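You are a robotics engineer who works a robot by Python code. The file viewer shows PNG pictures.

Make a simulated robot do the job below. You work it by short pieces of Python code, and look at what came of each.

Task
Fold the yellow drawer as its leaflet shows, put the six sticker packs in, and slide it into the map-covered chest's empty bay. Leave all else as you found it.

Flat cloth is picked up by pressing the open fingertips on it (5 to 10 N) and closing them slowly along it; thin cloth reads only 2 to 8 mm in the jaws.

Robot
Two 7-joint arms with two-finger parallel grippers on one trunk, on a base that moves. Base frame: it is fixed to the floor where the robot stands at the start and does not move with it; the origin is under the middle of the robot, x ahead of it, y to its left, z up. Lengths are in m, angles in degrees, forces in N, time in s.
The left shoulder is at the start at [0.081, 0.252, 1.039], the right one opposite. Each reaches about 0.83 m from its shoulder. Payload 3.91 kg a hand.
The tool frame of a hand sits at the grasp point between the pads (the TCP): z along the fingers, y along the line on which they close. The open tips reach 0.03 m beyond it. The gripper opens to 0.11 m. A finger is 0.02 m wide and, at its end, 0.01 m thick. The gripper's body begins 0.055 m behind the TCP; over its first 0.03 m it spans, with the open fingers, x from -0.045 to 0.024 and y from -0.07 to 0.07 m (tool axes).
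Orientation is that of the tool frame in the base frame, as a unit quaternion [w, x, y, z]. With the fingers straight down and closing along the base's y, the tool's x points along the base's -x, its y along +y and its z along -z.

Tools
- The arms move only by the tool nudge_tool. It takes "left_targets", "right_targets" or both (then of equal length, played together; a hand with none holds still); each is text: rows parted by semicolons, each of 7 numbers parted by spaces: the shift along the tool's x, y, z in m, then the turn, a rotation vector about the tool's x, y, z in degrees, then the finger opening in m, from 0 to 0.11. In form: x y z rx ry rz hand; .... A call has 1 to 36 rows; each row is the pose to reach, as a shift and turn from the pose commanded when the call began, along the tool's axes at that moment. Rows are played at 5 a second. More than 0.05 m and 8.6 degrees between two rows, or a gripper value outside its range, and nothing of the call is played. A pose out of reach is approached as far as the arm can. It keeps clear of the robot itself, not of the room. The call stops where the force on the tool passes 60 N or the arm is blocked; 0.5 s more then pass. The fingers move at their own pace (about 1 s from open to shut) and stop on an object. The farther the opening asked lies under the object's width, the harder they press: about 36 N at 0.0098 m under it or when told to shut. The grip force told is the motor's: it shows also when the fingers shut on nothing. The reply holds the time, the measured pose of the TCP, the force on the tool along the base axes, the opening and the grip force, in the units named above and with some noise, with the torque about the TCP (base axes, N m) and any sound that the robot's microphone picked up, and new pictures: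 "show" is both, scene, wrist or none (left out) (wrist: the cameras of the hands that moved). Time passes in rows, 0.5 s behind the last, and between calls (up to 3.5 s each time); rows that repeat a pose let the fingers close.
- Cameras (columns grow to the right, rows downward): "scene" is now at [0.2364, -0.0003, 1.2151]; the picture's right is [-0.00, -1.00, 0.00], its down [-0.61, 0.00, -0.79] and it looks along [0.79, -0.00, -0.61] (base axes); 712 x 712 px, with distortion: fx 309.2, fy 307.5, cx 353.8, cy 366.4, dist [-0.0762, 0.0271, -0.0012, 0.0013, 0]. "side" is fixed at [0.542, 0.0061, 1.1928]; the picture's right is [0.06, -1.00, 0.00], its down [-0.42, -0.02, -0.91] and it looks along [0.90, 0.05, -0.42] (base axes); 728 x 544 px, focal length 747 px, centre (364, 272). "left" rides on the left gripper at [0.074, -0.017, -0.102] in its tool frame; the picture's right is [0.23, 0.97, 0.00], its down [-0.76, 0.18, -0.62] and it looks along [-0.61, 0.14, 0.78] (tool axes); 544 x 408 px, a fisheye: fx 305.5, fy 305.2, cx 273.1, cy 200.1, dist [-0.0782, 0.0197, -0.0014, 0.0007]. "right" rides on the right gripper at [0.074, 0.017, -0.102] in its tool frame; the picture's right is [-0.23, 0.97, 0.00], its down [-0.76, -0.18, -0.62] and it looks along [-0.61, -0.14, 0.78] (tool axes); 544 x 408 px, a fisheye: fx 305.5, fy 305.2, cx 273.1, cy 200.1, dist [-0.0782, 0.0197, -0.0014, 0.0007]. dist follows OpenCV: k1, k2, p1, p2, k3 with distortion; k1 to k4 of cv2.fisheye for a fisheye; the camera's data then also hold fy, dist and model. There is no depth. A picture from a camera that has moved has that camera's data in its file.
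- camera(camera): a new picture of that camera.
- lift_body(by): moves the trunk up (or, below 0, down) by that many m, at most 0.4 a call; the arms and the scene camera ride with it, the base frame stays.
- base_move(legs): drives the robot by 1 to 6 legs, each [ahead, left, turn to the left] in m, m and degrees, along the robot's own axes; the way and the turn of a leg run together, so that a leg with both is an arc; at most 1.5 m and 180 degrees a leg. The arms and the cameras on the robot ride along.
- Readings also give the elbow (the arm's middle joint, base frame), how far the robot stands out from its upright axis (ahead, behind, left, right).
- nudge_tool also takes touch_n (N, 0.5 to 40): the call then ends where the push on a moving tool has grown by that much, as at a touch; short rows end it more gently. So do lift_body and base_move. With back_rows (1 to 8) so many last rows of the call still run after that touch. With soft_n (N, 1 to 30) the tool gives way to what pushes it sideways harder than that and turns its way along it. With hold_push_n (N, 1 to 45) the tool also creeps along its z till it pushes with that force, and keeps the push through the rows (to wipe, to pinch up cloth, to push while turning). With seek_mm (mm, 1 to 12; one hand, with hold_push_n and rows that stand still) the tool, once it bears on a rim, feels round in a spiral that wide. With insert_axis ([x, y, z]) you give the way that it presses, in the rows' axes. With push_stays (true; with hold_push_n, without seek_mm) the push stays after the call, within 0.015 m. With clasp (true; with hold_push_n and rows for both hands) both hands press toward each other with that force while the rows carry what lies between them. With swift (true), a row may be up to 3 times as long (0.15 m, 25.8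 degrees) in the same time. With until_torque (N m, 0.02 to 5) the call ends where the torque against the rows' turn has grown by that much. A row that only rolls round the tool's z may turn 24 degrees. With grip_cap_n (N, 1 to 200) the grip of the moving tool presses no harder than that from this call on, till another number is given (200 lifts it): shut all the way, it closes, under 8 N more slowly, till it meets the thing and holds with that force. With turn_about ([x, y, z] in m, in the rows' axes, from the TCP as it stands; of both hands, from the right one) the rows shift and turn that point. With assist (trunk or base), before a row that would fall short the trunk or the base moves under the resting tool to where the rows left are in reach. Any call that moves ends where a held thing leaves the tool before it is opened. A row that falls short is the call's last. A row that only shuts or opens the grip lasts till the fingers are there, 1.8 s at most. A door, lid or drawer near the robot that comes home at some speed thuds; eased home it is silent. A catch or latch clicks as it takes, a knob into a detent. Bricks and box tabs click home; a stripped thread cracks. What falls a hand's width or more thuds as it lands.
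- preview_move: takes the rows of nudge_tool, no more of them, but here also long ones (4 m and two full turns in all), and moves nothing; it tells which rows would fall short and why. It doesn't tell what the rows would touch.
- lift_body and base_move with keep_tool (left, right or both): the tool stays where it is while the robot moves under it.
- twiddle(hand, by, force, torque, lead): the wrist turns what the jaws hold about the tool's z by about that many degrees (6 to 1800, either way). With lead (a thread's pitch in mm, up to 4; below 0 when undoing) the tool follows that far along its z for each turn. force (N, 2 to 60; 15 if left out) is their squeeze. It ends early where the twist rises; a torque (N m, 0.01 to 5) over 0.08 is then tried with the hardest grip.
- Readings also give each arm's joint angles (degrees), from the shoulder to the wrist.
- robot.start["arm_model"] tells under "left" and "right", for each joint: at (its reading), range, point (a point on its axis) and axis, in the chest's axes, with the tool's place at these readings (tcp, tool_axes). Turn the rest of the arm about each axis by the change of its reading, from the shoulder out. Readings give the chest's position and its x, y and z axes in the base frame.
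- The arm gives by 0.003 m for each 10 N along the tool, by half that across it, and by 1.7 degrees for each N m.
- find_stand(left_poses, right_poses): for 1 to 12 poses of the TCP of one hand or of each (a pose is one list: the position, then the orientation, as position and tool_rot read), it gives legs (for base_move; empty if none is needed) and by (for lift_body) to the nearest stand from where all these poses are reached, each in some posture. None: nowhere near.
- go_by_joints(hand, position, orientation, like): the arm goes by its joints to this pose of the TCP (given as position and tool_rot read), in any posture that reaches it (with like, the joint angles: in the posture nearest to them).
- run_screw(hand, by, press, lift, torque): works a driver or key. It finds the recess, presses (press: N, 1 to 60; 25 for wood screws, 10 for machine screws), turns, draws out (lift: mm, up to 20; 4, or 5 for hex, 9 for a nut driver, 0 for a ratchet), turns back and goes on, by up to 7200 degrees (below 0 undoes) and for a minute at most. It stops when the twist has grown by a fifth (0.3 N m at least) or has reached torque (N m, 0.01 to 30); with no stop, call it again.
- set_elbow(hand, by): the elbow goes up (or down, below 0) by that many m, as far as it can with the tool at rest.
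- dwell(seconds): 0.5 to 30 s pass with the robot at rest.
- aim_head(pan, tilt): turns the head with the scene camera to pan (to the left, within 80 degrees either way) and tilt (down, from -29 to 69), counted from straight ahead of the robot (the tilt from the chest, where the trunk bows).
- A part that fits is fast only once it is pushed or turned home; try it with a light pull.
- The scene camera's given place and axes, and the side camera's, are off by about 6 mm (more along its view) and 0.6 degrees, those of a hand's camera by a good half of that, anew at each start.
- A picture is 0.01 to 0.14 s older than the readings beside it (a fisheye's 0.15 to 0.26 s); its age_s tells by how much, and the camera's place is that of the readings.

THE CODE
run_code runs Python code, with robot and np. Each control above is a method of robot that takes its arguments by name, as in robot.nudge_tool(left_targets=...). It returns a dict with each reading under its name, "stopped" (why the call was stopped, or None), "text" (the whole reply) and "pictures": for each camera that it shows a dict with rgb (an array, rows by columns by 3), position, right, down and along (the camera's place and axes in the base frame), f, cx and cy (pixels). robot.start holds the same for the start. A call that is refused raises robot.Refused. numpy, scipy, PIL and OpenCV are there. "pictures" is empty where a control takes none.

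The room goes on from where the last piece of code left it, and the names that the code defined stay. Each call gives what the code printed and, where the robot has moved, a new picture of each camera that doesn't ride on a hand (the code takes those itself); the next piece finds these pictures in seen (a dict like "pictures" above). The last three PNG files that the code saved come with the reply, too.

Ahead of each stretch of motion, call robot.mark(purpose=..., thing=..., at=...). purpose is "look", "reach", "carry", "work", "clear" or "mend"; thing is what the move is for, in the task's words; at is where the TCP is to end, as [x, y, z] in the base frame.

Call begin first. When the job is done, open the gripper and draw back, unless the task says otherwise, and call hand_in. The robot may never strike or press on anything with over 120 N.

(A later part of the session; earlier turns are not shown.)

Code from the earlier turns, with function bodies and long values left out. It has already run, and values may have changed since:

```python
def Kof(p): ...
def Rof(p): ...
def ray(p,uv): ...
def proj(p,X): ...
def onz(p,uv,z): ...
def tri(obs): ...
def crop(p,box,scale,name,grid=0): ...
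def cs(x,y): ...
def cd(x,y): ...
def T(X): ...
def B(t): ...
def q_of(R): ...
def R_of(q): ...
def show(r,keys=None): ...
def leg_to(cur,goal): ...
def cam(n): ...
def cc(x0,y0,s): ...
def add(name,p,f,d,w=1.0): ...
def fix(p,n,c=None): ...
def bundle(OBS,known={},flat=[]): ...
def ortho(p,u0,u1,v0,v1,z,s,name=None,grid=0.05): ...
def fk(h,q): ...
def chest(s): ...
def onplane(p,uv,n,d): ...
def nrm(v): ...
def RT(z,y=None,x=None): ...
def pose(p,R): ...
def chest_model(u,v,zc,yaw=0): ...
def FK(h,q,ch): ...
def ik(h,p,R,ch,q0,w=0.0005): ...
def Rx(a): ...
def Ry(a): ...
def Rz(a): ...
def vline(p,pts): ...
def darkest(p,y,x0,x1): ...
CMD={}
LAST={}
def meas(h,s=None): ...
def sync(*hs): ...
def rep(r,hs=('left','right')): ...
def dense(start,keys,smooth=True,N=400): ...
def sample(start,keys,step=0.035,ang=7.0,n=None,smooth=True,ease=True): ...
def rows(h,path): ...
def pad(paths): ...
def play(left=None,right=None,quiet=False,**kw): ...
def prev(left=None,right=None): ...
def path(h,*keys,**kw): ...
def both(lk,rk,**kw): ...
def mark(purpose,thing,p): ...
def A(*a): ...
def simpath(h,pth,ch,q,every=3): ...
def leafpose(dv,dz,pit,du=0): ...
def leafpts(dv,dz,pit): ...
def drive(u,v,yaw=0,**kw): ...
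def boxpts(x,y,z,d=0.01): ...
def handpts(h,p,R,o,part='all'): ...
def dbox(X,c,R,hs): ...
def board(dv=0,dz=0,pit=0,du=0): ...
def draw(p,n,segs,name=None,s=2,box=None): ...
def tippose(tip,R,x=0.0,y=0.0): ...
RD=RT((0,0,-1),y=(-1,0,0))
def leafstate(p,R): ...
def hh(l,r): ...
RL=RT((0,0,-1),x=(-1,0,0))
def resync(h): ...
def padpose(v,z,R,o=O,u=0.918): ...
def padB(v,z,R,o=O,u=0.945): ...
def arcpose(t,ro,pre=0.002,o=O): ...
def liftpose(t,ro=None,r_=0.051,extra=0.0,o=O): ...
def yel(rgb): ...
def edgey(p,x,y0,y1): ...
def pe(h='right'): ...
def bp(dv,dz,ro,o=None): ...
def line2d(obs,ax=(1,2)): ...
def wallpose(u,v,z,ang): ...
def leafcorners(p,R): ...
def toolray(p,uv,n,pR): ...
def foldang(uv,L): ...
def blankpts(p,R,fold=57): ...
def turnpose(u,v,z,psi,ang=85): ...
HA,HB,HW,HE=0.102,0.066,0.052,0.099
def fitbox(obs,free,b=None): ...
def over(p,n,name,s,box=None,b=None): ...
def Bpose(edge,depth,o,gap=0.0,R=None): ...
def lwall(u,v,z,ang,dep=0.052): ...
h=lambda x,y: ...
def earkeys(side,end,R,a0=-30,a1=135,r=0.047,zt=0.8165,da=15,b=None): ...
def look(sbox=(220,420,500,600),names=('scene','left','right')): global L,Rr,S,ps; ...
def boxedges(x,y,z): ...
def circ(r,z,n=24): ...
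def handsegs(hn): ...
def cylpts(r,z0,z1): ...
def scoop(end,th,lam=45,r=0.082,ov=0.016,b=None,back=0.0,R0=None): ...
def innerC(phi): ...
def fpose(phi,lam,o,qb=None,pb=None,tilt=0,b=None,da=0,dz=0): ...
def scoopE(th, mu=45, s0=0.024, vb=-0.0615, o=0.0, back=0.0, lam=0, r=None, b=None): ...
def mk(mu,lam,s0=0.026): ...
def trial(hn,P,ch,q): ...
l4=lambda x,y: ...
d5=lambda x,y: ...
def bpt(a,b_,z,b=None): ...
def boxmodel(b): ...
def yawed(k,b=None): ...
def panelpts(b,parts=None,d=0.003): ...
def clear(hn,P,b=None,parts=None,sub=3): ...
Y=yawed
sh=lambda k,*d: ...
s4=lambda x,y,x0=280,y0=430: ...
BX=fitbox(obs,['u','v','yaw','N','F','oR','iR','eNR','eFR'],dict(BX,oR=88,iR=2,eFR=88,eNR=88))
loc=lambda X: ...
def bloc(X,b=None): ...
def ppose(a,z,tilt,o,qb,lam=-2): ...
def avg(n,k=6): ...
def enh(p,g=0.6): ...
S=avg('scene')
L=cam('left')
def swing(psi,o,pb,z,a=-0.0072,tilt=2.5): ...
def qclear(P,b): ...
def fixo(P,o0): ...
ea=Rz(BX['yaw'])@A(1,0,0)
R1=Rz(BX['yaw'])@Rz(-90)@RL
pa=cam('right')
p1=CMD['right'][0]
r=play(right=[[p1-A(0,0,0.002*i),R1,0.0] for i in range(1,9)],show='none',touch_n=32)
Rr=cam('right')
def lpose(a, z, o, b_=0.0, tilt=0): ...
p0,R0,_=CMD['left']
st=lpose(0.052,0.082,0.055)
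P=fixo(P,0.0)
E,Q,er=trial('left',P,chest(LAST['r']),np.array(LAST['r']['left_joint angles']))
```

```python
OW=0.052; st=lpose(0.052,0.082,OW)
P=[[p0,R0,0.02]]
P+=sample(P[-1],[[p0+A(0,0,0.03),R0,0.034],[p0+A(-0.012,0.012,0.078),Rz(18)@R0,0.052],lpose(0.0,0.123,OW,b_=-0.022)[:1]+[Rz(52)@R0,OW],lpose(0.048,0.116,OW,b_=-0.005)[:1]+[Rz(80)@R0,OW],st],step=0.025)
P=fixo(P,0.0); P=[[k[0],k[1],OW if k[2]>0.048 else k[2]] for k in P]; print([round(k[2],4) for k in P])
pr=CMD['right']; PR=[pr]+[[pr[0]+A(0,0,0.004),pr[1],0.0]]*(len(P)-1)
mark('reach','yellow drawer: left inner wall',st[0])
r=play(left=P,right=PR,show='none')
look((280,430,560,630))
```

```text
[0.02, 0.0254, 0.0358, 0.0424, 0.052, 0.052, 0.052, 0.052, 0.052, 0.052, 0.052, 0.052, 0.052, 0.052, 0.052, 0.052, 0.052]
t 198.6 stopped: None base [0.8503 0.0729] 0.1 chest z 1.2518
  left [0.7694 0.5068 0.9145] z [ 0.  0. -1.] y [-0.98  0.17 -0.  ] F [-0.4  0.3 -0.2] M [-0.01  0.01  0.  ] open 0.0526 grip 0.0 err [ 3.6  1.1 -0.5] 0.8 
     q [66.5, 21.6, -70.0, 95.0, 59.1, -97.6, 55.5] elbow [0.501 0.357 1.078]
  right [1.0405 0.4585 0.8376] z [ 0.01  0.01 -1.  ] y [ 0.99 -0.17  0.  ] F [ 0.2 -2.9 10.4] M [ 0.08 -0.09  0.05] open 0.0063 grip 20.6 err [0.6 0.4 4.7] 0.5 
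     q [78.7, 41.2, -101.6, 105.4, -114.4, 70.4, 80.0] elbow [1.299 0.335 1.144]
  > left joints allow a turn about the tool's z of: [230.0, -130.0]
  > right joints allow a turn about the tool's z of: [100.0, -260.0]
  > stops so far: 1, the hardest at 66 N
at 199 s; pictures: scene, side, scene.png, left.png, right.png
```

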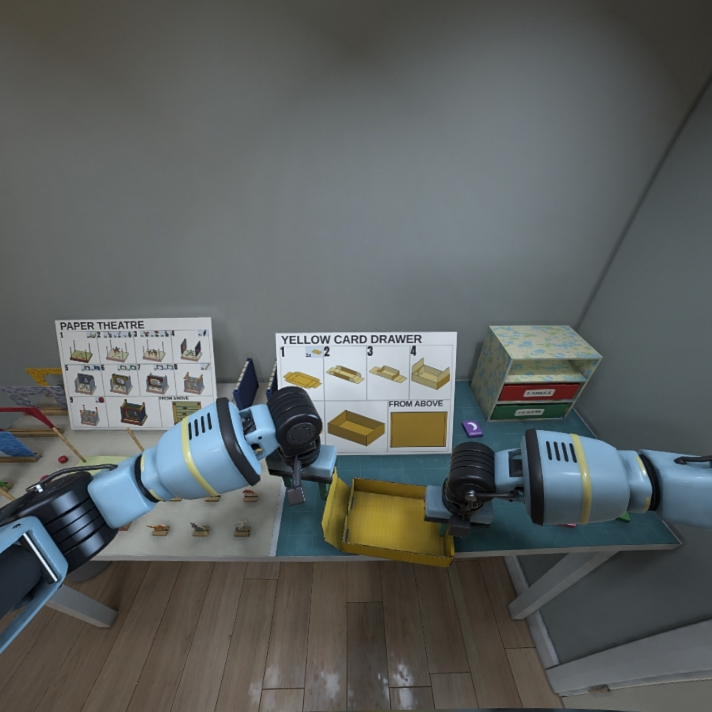

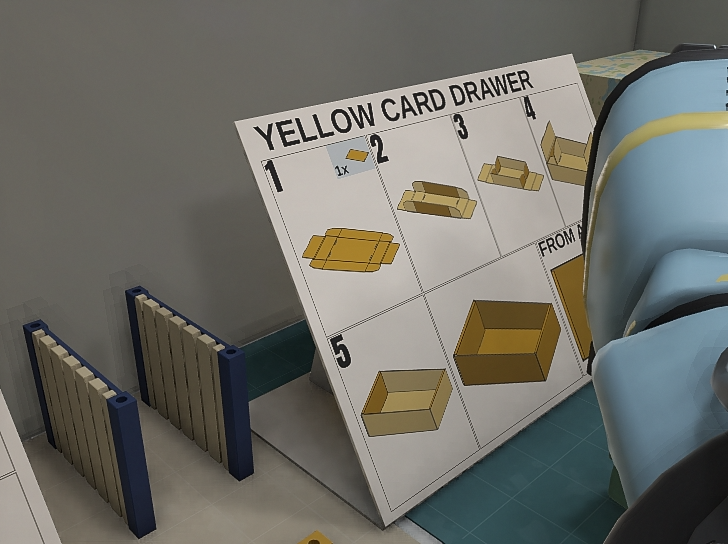

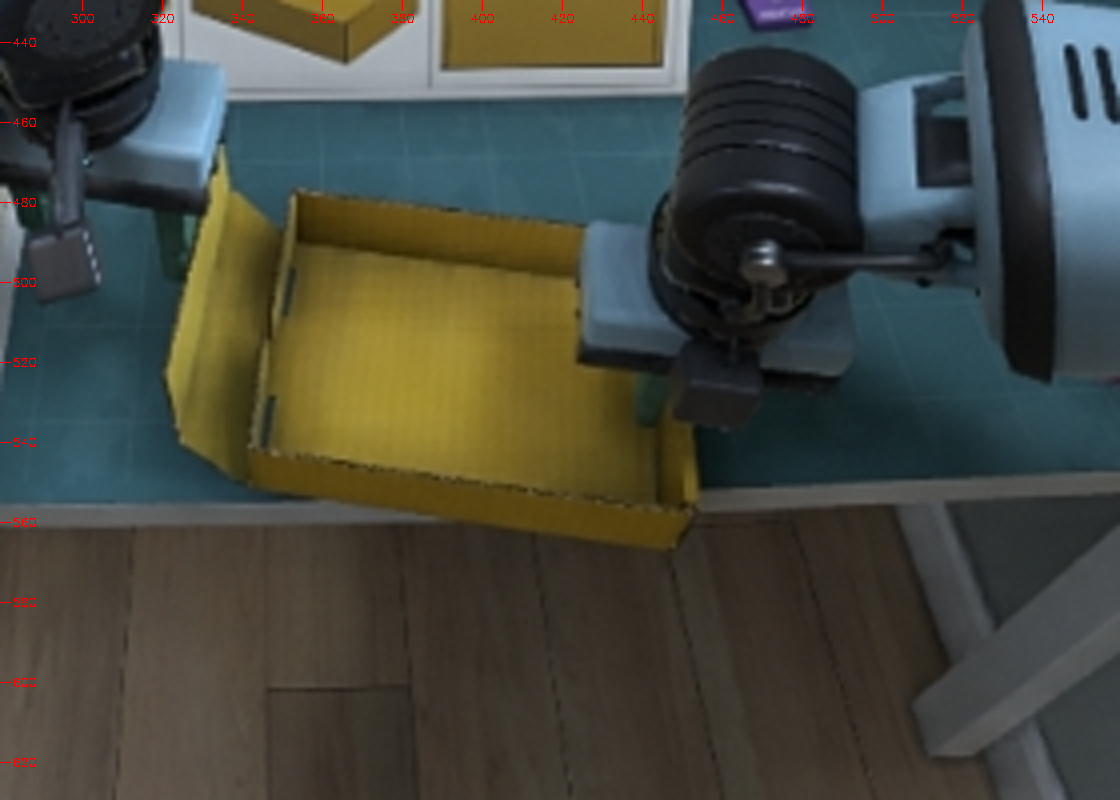

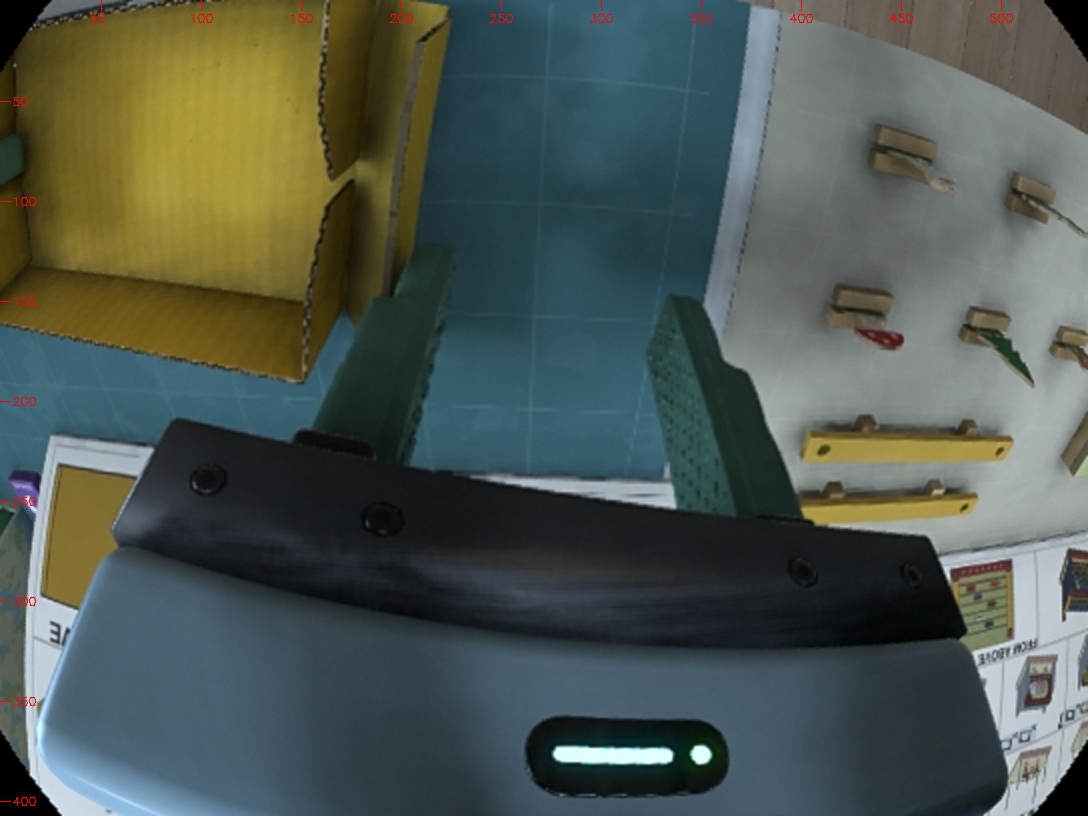

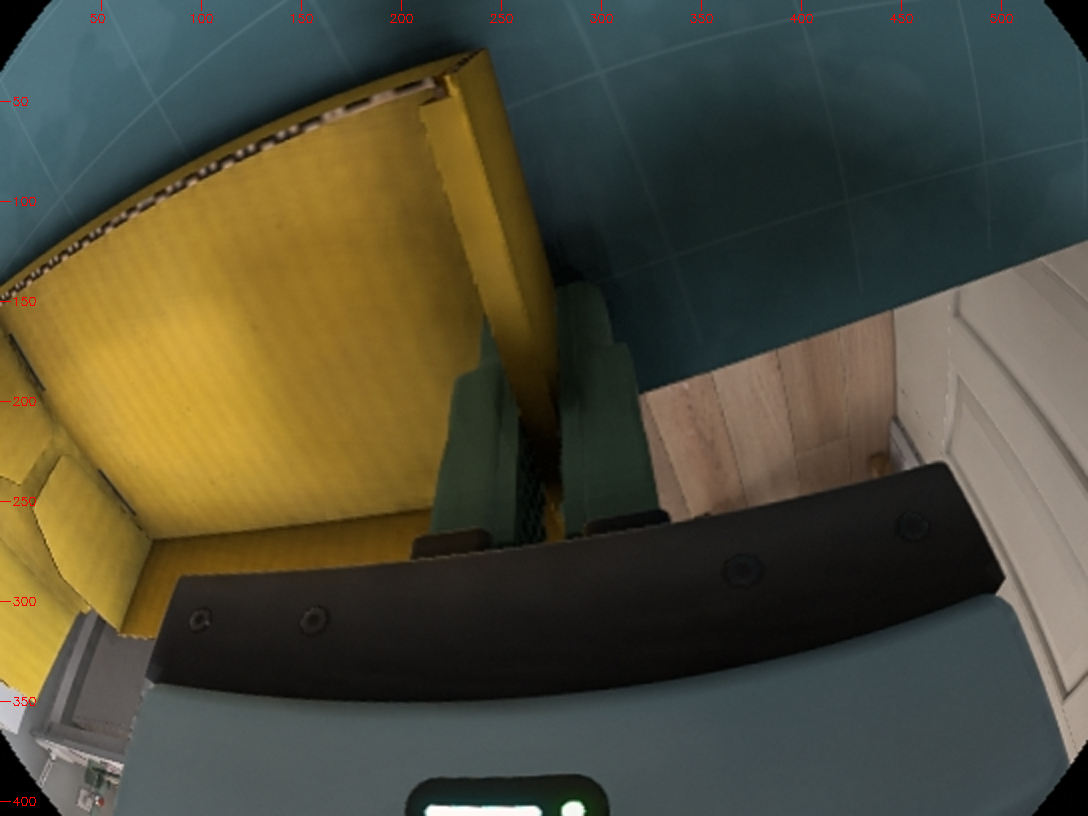

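```python
obs=[(L,'left','F',1,h(303,381)),(L,'left','F',0,h(343,312)),(L,'left','F',(1,2),h(40,333)),(L,'left','F',(0,3),h(120,280)),(L,'left','eFL',3,h(351,181)),(L,'left','eNL',3,h(333,179)),(L,'left','iL',1,h(448,19)),
 (S,'scene','N',1,s4(250,450)),(S,'scene','N',0,s4(250,486)),(S,'scene','N',2,s4(694,511)),(S,'scene','N',3,s4(673,549)),(S,'scene','F',1,s4(296,191)),(S,'scene','slotLn',0,s4(273,396)),(S,'scene','slotLn',1,s4(265,446)),(S,'scene','slotLf',0,s4(286,316)),(S,'scene','slotLf',1,s4(292,268)),(S,'scene','oL',1,s4(180,441)),(S,'scene','iL',1,s4(165,373)),(S,'scene','iL',2,s4(222,146))]
BX=fitbox(obs,['u','v','yaw','N','F','oL','iL','eNL','eFL'])
over(L,'left','/tmp/left.png',2)
print('right TCP in box',bloc(meas('right')[0]))
```

```text
{'u': 0.9466, 'v': 0.479, 'yaw': -8.5812, 'N': 82.5207, 'F': 90.8721, 'oL': 42.2733, 'iL': 48.0352, 'eNL': 91.2447, 'eFL': 87.3864} res [-0.1  0.6 -0.4 -1.2  0.9  0.4  0.3 -2.2  1.  -8.8 -1.7  6.5  0.3  1.5  1.5 -0.4  1.4  0.6  0.3 -2.4 -1.  -0.5  0.1 -0.5  0.1  0.5 -0.3 -0.4 -0.1 -0.  -3.1
  0.3 -1.8  2.3 -3.3  0. ]
right TCP in box [ 0.096  -0.0063  0.0346]
at 199 s; pictures: left.png
```

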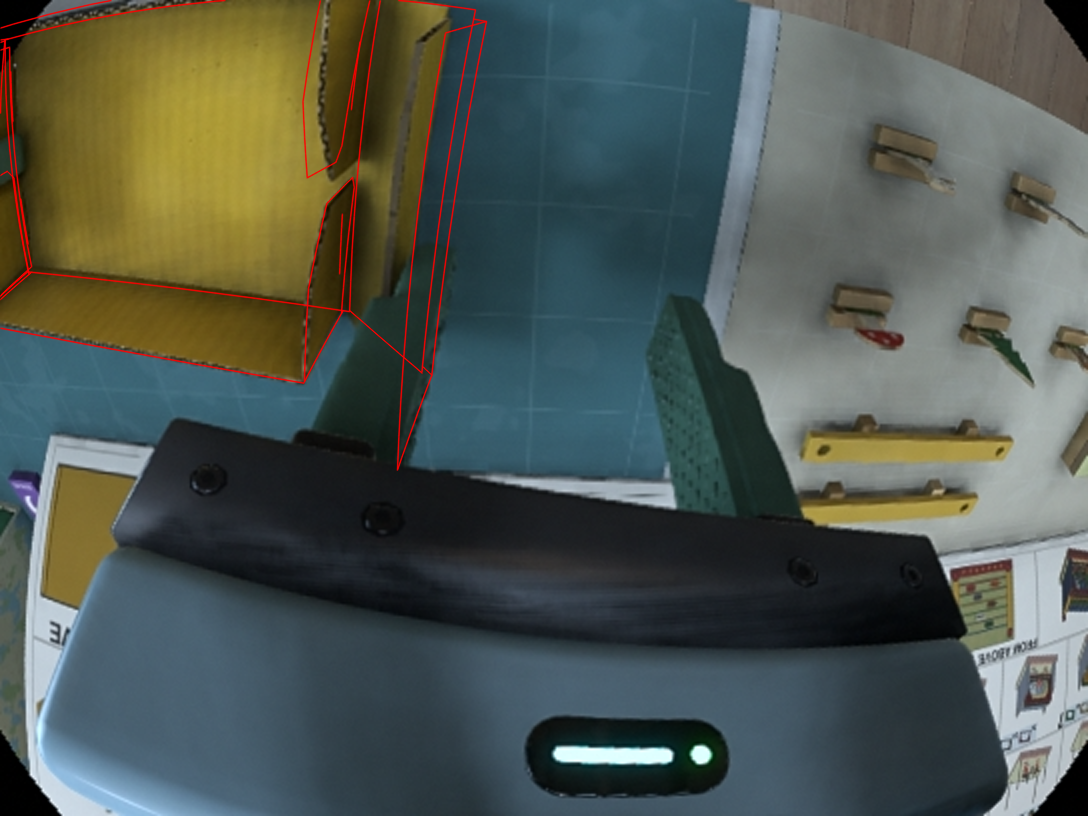

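```python
obs=[o for o in obs if not(o[1]=='left' and o[2] in('eFL','eNL','iL'))]+[(L,'left','iL',1,h(418,42)),(L,'left','iL',0,h(447,19)),(L,'left','oL',1,h(449,7)),(L,'left','eNL',(0,1),h(326,20))]
BX=fitbox(obs,['u','v','yaw','N','F','oL','iL'],dict(BX,eNL=88,oL=59,iL=32))
over(L,'left','/tmp/left.png',2)
print('right TCP in box',bloc(meas('right')[0]))
```

```text
{'u': 0.9455, 'v': 0.478, 'yaw': -9.4526, 'N': 85.5967, 'F': 91.2279, 'oL': 55.762, 'iL': 28.9702} res [-0.1  0.6 -0.4 -0.8 -0.9 -1.  -0.6 -0.5  0.5 -0.7  0.2  0.3 -0.6 -1.1 -1.  -0.5 -0.5 -0.7 -0.7  0.2 -0.5 -0.6 -0.2 -0.2  0.5 -1.4 -0.1 -0.2 -0.9 -2.5 -0.
 -2.3  1.9  1.  -2.1  1.2 -0.9]
right TCP in box [ 0.097  -0.0037  0.0346]
at 199 s; pictures: left.png
```

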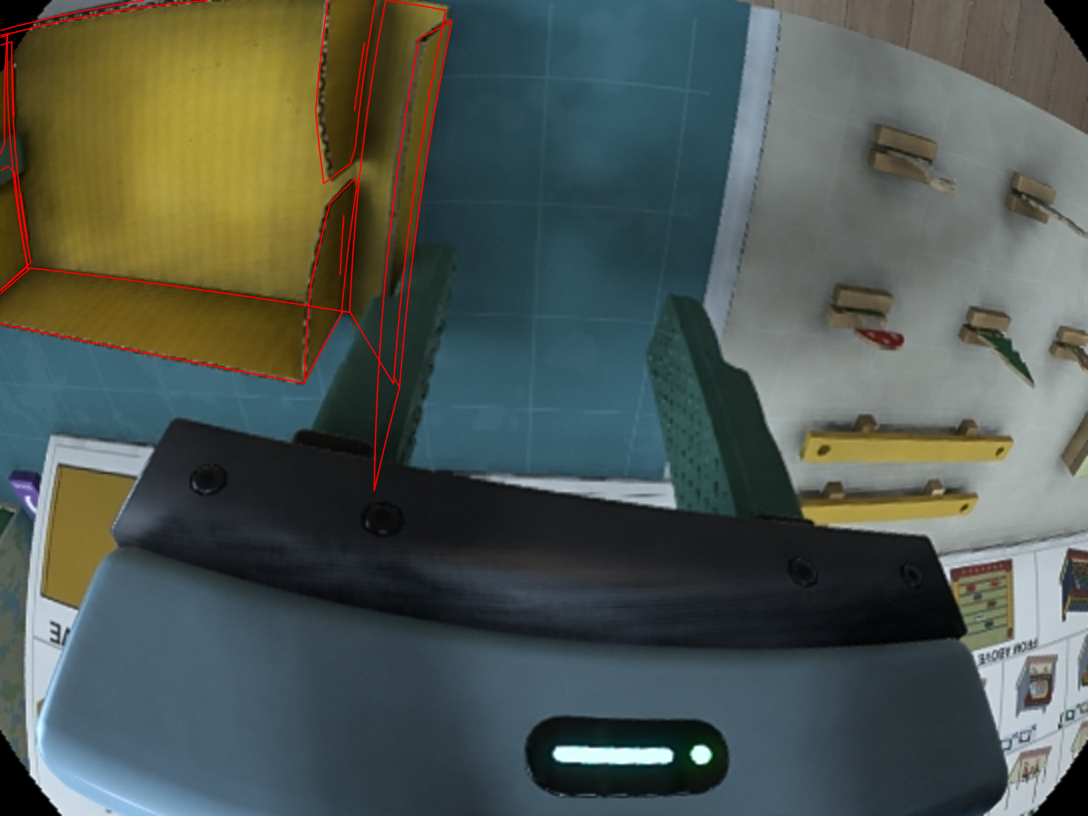

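```python
BX.update(u=0.9445,F=89,N=87)
ks=[lpose(a,z,OW) for a,z in((0.022,0.079),(-0.013,0.080),(-0.027,0.070),(-0.033,0.058),(-0.035,0.0447),(-0.032,0.032))]
P=path('left',*ks,step=0.006)
mark('work','yellow drawer: left inner wall',P[-1][0])
r=play(left=P,show='none',touch_n=10); print('right F',T(r['right_contact_force']))
look((280,430,560,630),names=('scene','left'))
```

```text
t 204.2 stopped: None base [0.8503 0.0729] 0.1 chest z 1.2521
  left [0.8529 0.4934 0.8655] z [ 0. -0. -1.] y [-0.98  0.17 -0.  ] F [0.5 0.1 0.4] M [-0.04 -0.03  0.02] open 0.0525 grip 0.0 err [ 3.  -0.4  0.5] 0.6 
     q [64.0, 9.1, -75.0, 83.6, 53.6, -92.7, 58.6] elbow [0.574 0.36  1.056]
  > left joints allow a turn about the tool's z of: [240.0, -140.0]
  > stops so far: 1, the hardest at 66 N
right F [ 0.4977 -1.7182  9.8   ]
at 204 s; pictures: scene, side, scene.png, left.png
```

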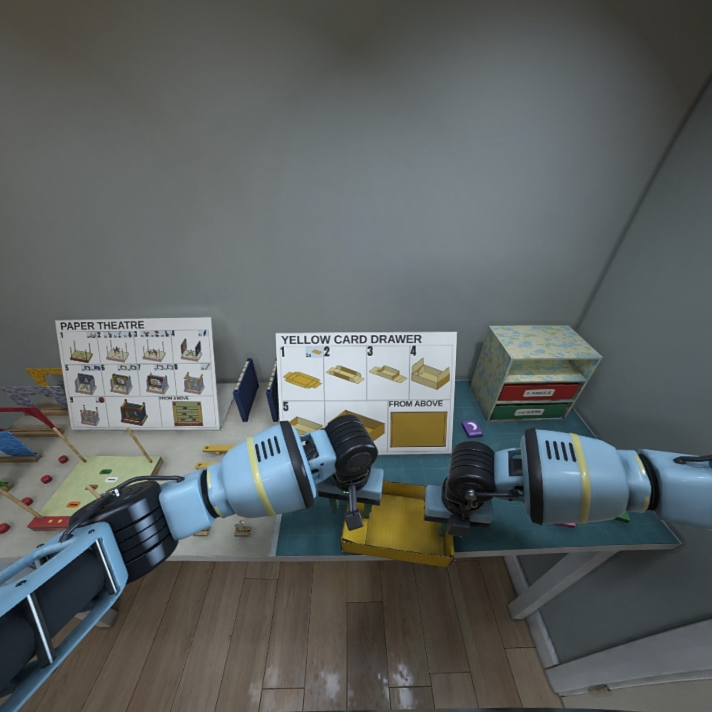

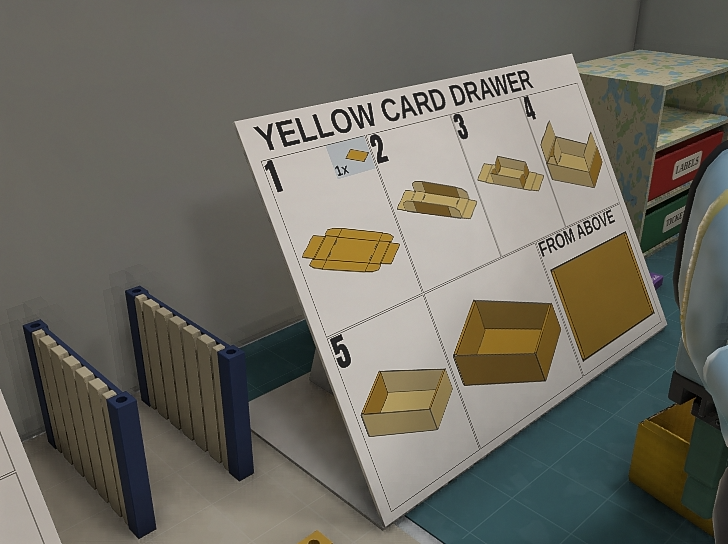

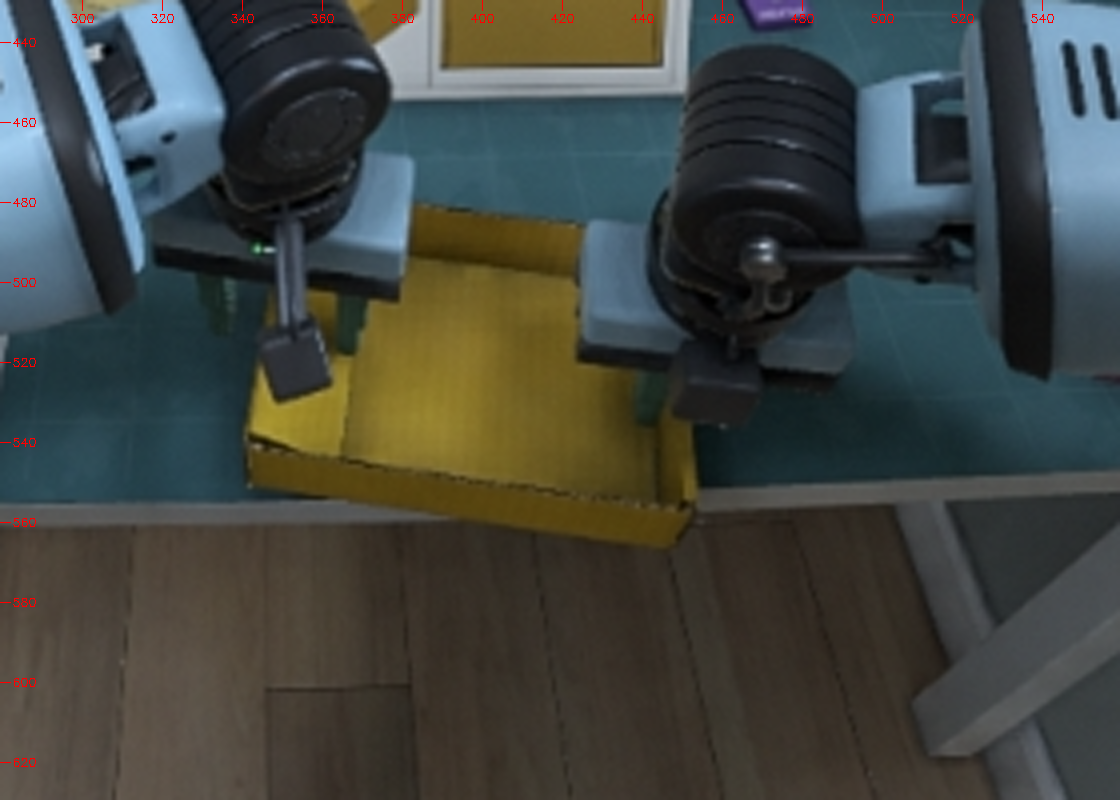

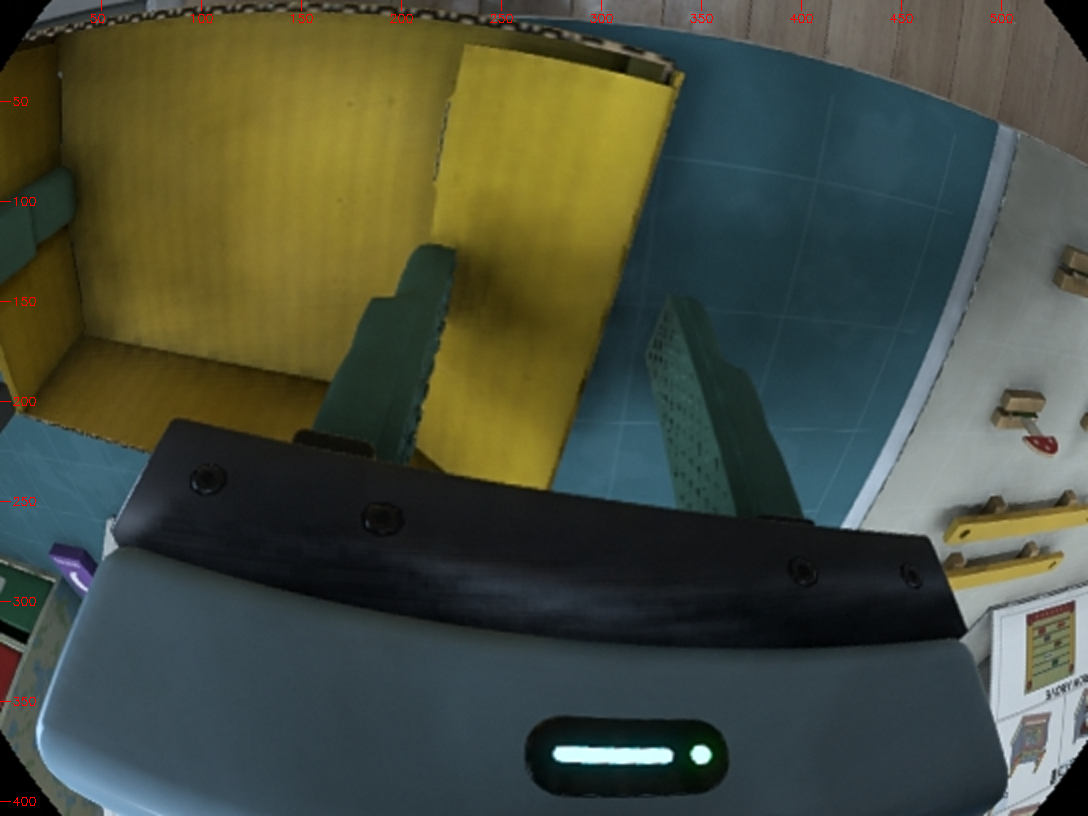

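```python
obs=[(L,'left','iL',1,h(465,45)),(L,'left','iL',0,h(671,86)),(L,'left','oL',1,h(685,73)),(L,'left','iL',(1,2),h(432,235)),(L,'left','iL',(0,3),h(552,485)),(L,'left','N',1,h(676,68)),(L,'left','N',(1,2),h(300,6)),(L,'left','F',(0,3),h(320,380)),(L,'left','F',(0,3),h(120,343)),(S,'scene','iL',1,s4(340,455)),(S,'scene','N',0,s4(250,486))]
b2=fitbox(obs,['u','v','N','oL','sL','iL'],dict(BX,oL=90,sL=35,iL=90)); m=boxmodel(b2); print(bloc(m['iL'],b2)+A(HA,0,0)); p,R=meas('left'); print('pad edge',bloc(p+R@A(0,-0.0272,.03),b2)+A(HA,0,0))
```

```text
{'u': 0.9428, 'v': 0.4788, 'N': 88.9828, 'oL': 91.0287, 'sL': 23.6993, 'iL': 100.1094} res [ 0.5 -3.9  0.9  1.8 -0.4  1.1 -0.8 -1.4  0.1 -1.2  1.2  1.3  0.6 -1.5  1.5 -0.9 -1.3]
[[ 0.0034 -0.0625  0.0576]
 [ 0.0445 -0.0615  0.0291]
 [ 0.0445  0.0615  0.0291]
 [ 0.0034  0.0625  0.0576]]
pad edge [ 0.0382 -0.0006  0.0326]
at 204 s; pictures: none, as the robot has not moved
```

```python
BX.update(u=0.943,v=0.4785)
ks=[lpose(a,z,o) for a,z,o in((-0.026,0.026,0.046),(-0.018,0.018,0.035),(-0.0135,0.0135,0.024))]
P=fixo(path('left',*ks,n=6,ease=False),OW); 
kc=lpose(-0.002,0.0135,0.0); P+=[kc,kc]
print([round(k[2],3) for k in P])
mark('work','yellow drawer: left inner wall',kc[0])
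r=play(left=P,show='none',grip_cap_n=24); print('right F',T(r['right_contact_force']))
look((280,430,560,630),names=('left',))
```

```text
[0.048, 0.043, 0.038, 0.034, 0.029, 0.024, 0.0, 0.0]
t 206.9 stopped: None base [0.8502 0.0729] 0.1 chest z 1.2521
  left [0.8469 0.4958 0.8458] z [-0.01  0.   -1.  ] y [-0.98  0.17  0.01] F [-0.5 -0.1  0. ] M [0.02 0.27 0.07] open 0.0055 grip 21.8 err [ 2.6  0.9 -0.7] 0.7 
     q [62.8, 9.1, -75.9, 81.5, 52.1, -91.0, 57.6] elbow [0.574 0.355 1.052]
  > left joints allow a turn about the tool's z of: [240.0, -140.0]
  > stops so far: 1, the hardest at 66 N
right F [ 0.2095 -1.8483  9.8   ]
at 207 s; pictures: scene, side, left.png
```

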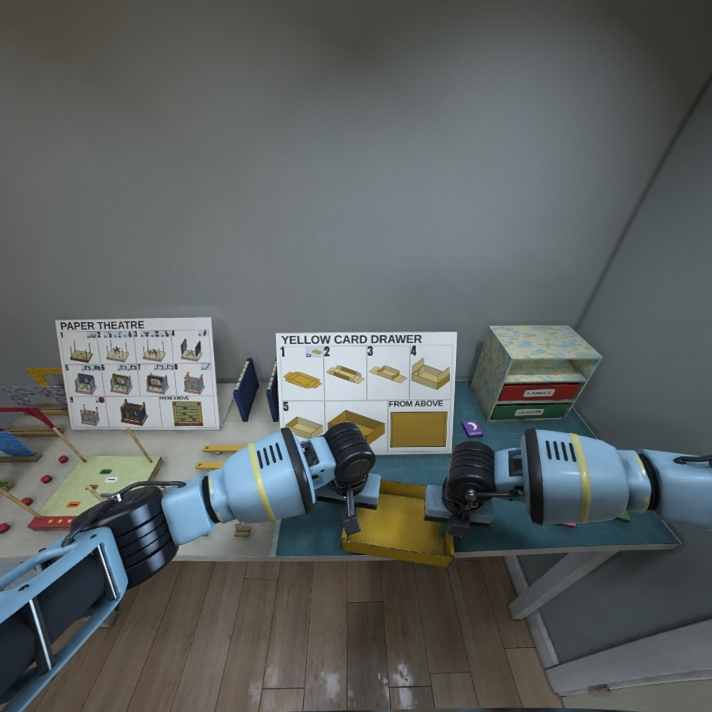

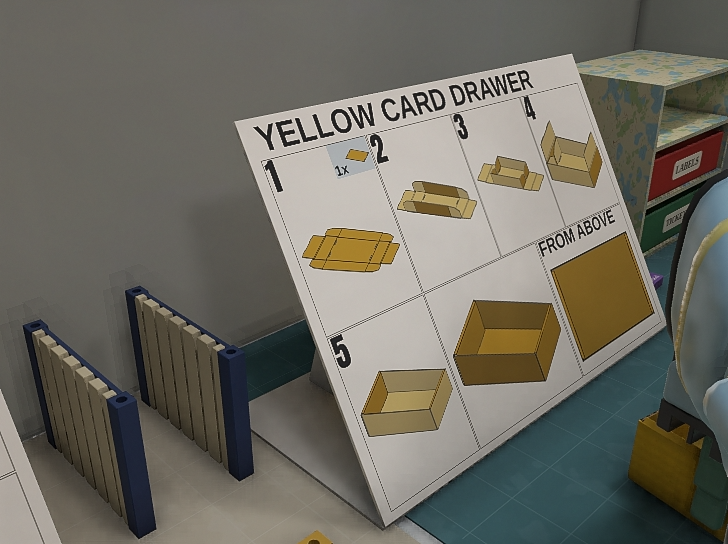

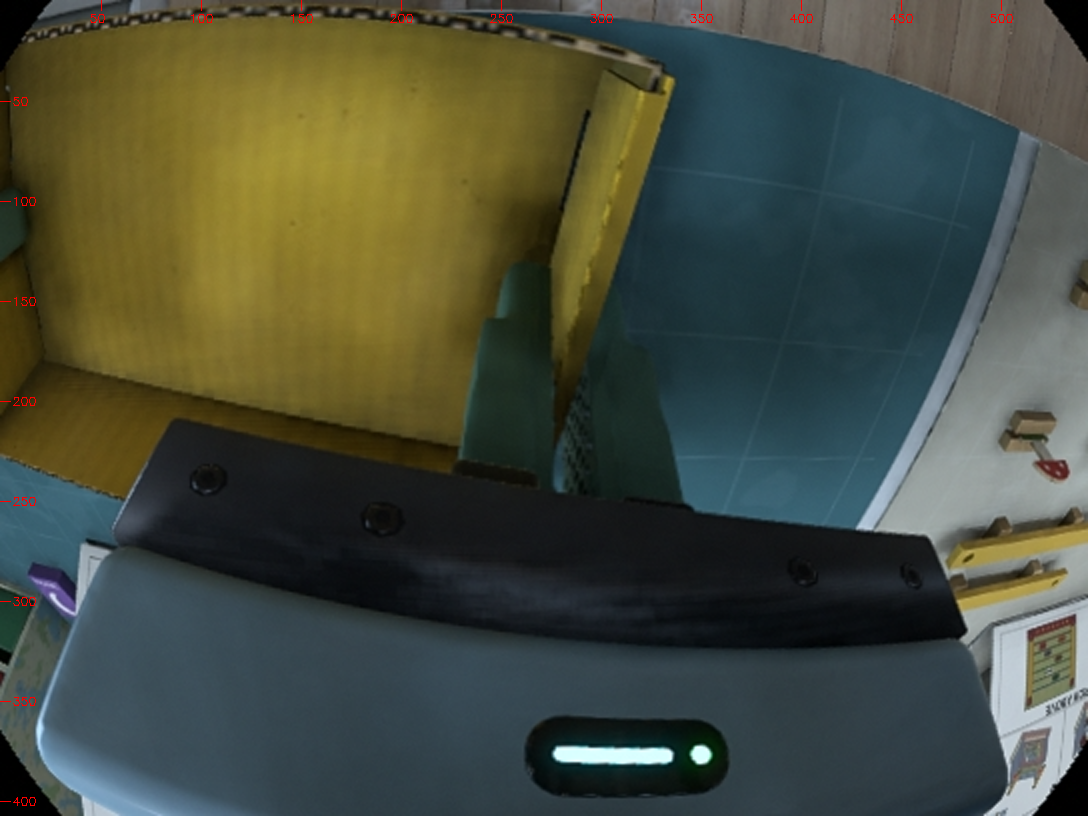

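```python
p1,R1,_=CMD['left']
mark('work','yellow drawer: left end wall, press it home',p1-A(0,0,0.006))
r=play(left=[[p1-A(0,0,0.002*i),R1,0.0] for i in range(1,10)],show='none',touch_n=34); print('right F',T(r['right_contact_force']))
look((280,430,560,630),names=('left','scene'))
```

```text
t 209.1 stopped: None base [0.8503 0.0729] 0.1 chest z 1.252
  left [0.8471 0.4946 0.8394] z [ 0.  0. -1.] y [-0.99  0.17  0.  ] F [-7.8 -2.  24.8] M [0.01 0.18 0.03] open 0.0055 grip 23.8 err [ 2.7 -0.3 10.9] 0.5 
     q [62.3, 8.9, -75.8, 80.4, 51.7, -89.9, 56.8] elbow [0.574 0.355 1.051]
  > left joints allow a turn about the tool's z of: [240.0, -140.0]
  > stops so far: 1, the hardest at 66 N
right F [ 1.4862  1.7808 10.6   ]
at 209 s; pictures: scene, side, scene.png, left.png
```

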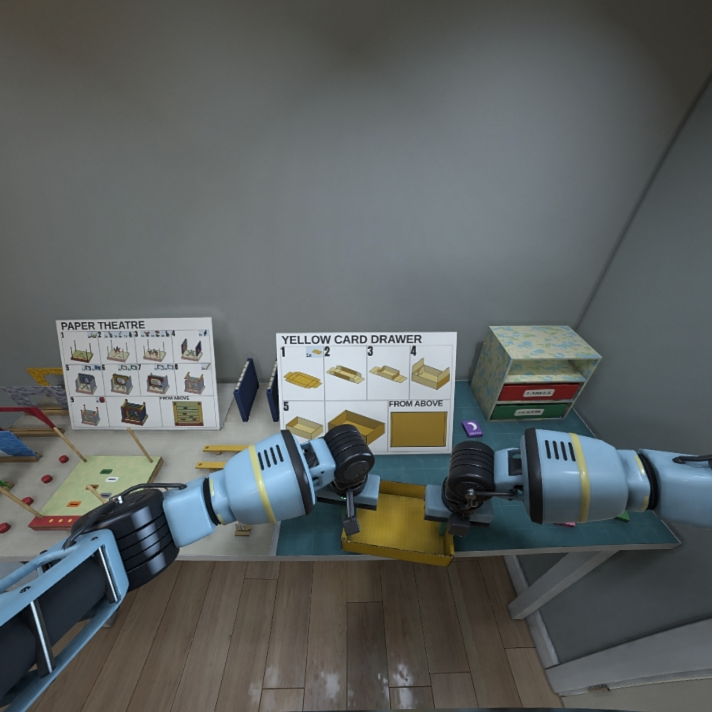

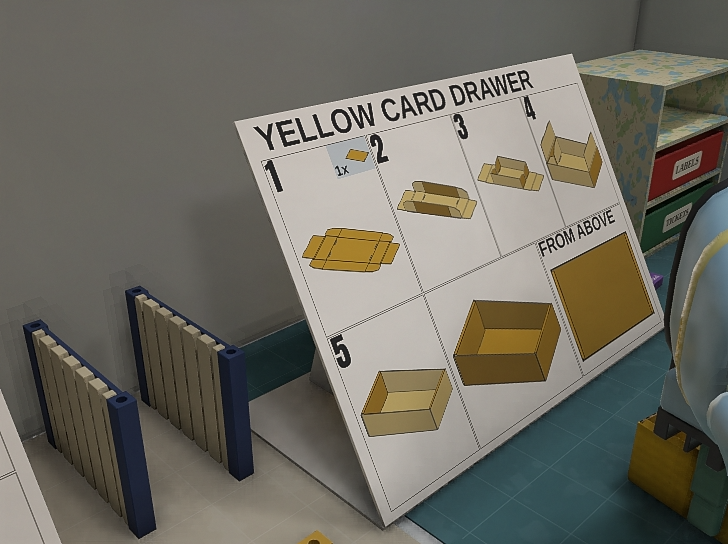

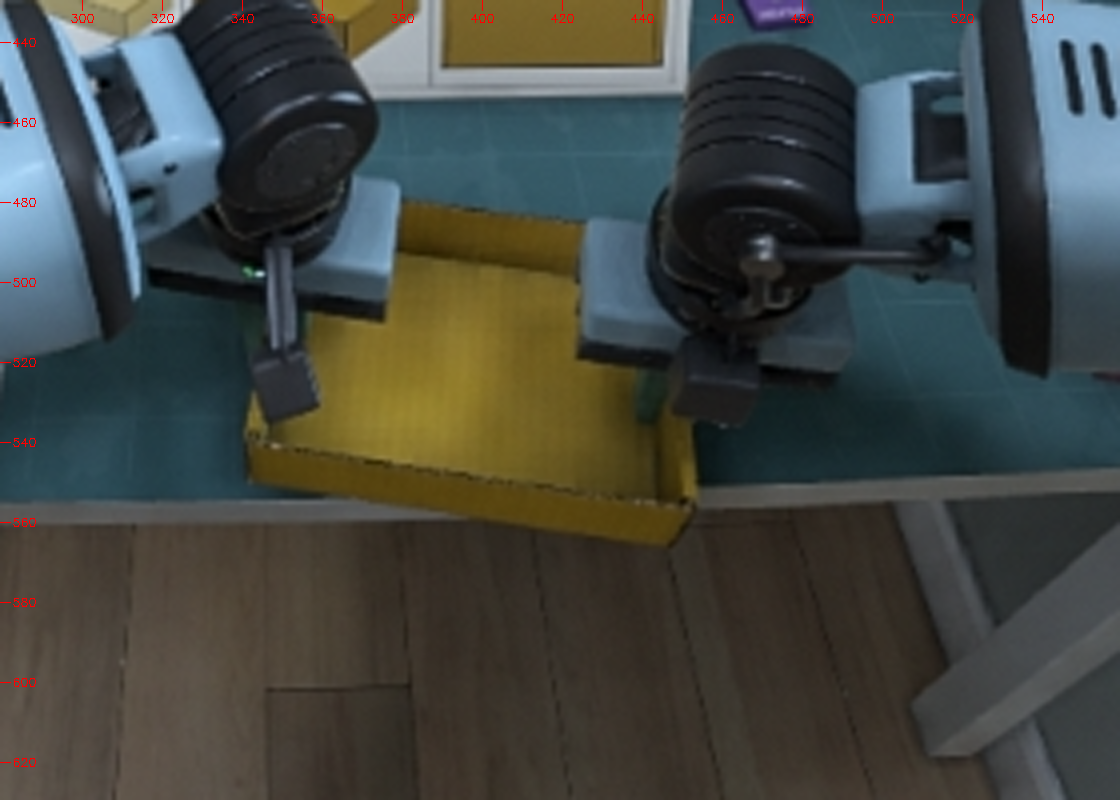

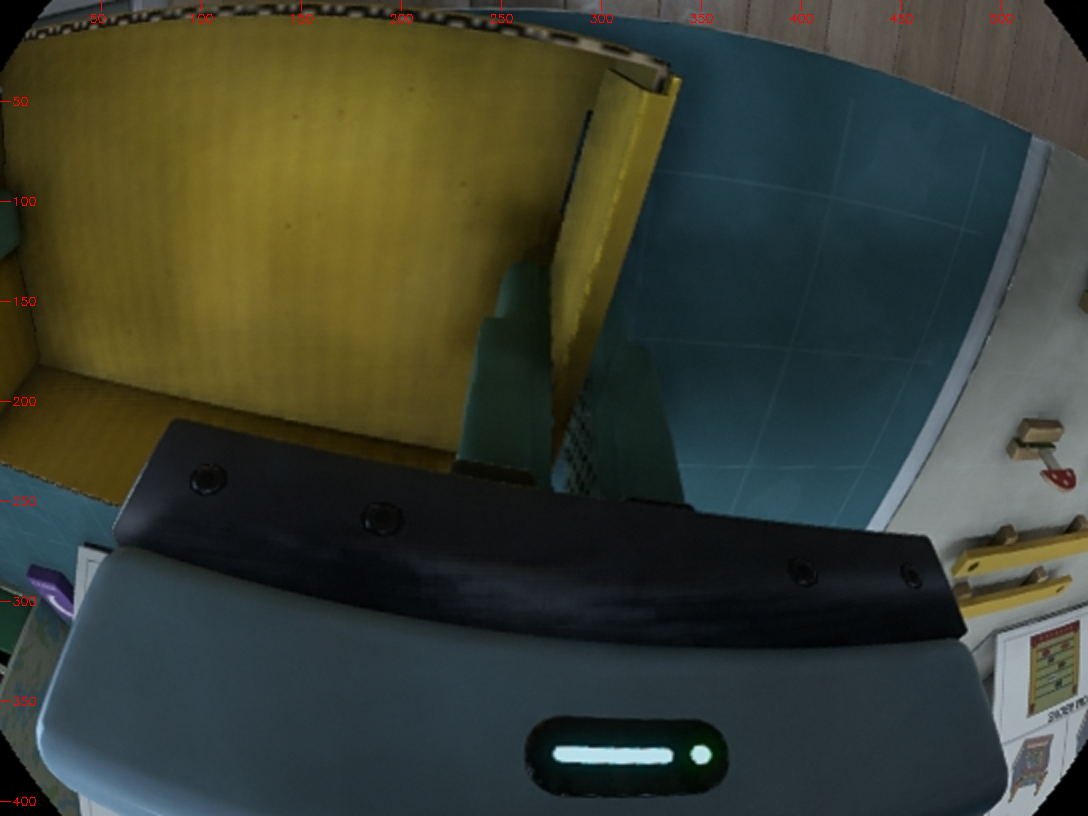

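```python
p,R=meas('left'); print('TCP in box',bloc(p))
aW=-(HA+bloc(p)[0])+0.001   # outward coordinate of the jaws' middle, as commanded
def palm(g,b_,z,o,a=aW):
    R=Rx(g)@RD; K=A(BX['u']-HA-a,BX['v']+b_,0.803+z); return Y([K-R@A(0,0,0.03),R,o])
print(aW)
k1=palm(0,0,0.008,0.011)
P=[k1]+sample(k1,[palm(22,0.018,0.017,0.011),palm(47,0.04,0.023,0.011)],step=0.012,ang=6)
kk=P[-1]; print('palm edge',bloc(kk[0]+kk[1]@A(0.025,0,-0.055)),'cam low',bloc(kk[0]+kk[1]@A(0.1,0,-0.088)))
clear('left',P,dict(BX,oL=90,sL=60,iL=120),parts=['N','F']); print(min(hh(k,CMD['right']) for k in P))
E,Q,er=trial('left',P,chest(LAST['r']),np.array(LAST['r']['left_joint angles'])); print(Q[-1].round(),er,E[-1]); prev(left=P);
```

```text
TCP in box [-0.0972  0.0001  0.0364]
-0.0037524237512621
palm edge [-0.0982 -0.0392  0.0627] cam low [-0.0982 -0.1145  0.0303]
{'N': (np.float64(18.3), 9.0), 'F': (np.float64(19.7), 9.0)}
0.06911866295473876
[ 55.  17. -88. 100.  -1. -75.  81.] 0.000552812666617894 [0.5262 0.3162 1.0175]
preview 10 rows: every row is in reach
at 209 s; pictures: scene, side
```

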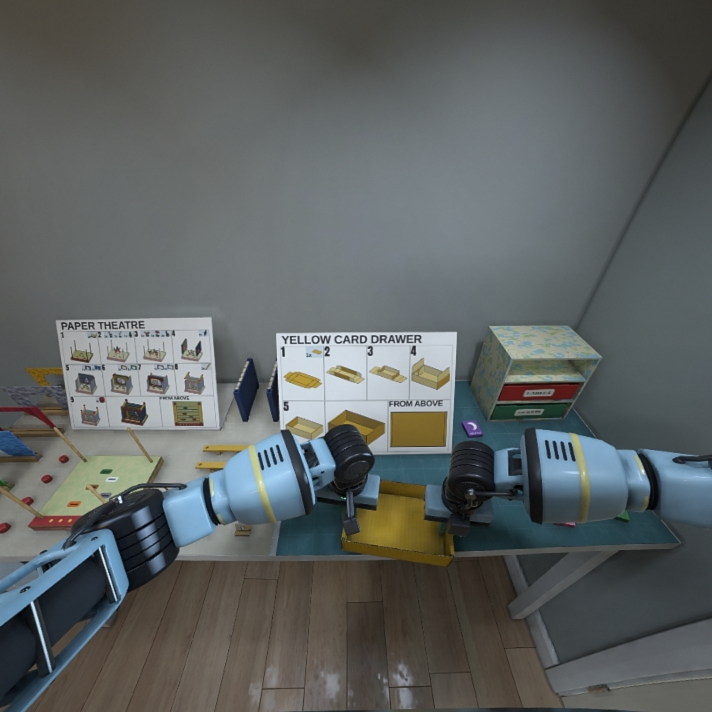

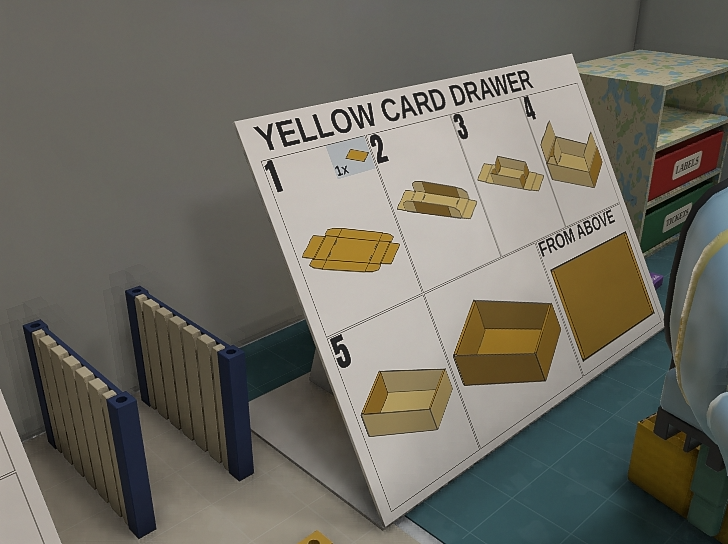

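```python
aW=-0.003
k1=palm(0,0,0.008,0.011,aW)
P=[k1]+sample(k1,[palm(22,0.018,0.017,0.011,aW),palm(47,0.04,0.023,0.011,aW)],step=0.012,ang=6)
P+=[[P[-1][0],P[-1][1],0.0]]
mark('work','yellow drawer: left end wall, press its top down',P[-1][0]-A(0,0,0.01))
r=play(left=P,show='none',grip_cap_n=6); print('right F',T(r['right_contact_force']))
p1,R1,_=CMD['left']
r=play(left=[[p1-A(0,0,0.002*i),R1,0.0] for i in range(1,12)],show='none',touch_n=24); print('right F',T(r['right_contact_force']))
p,R=meas('left'); print('palm edge',bloc(p+R@A(0.025,0,-0.055)),'tip low',bloc(p+R@A(0.01,0,0.03)))
look((280,430,560,630))
```

```text
t 211.8 stopped: None base [0.8502 0.0729] 0.1 chest z 1.2516
  left [0.8525 0.5125 0.8495] z [ 0.14  0.72 -0.68] y [-0.98  0.18 -0.  ] F [-3.3  0.2  1.6] M [-0.15 -0.03 -0.13] open 0.0076 grip 6.0 err [ 4.2 -0.1  3. ] 1.1 
     q [56.0, 17.7, -88.5, 100.3, -0.3, -74.7, 81.6] elbow [0.525 0.322 1.02 ]
  > left joints allow a turn about the tool's z of: [310.0, -130.0]
  > stops so far: 1, the hardest at 66 N
right F [ 2.0687  0.413  10.3   ]
t 215.0 stopped: stopped in row 11 (left hand): the force on the tool changed by as much as was asked; the commanded pose now lies on the row's line, as far along as the tool got base [0.8503 0.0729] 0.1 chest z 1.2516
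  left [0.851  0.5129 0.8343] z [ 0.13  0.71 -0.69] y [-0.98  0.18 -0.  ] F [-0.8 -1.2  2.8] M [-0.29  0.08  0.01] open 0.0066 grip 3.3 err [2.7 0.4 9.8] 1.3 
     q [55.8, 17.3, -88.9, 98.2, 0.2, -73.5, 81.8] elbow [0.528 0.322 1.017]
  > left joints allow a turn about the tool's z of: [310.0, -130.0]
  > stops so far: 1, the hardest at 66 N
  > stopped in row 11 (left hand): the force on the tool changed by as much as was asked; the commanded pose now lies on the row's line, as far along as the tool got
right F [-0.3673 -0.3392  1.1   ]
palm edge [-0.0973 -0.0381  0.0515] tip low [-0.0961  0.0335  0.0033]
at 215 s; pictures: scene, side, scene.png, left.png, right.png
```

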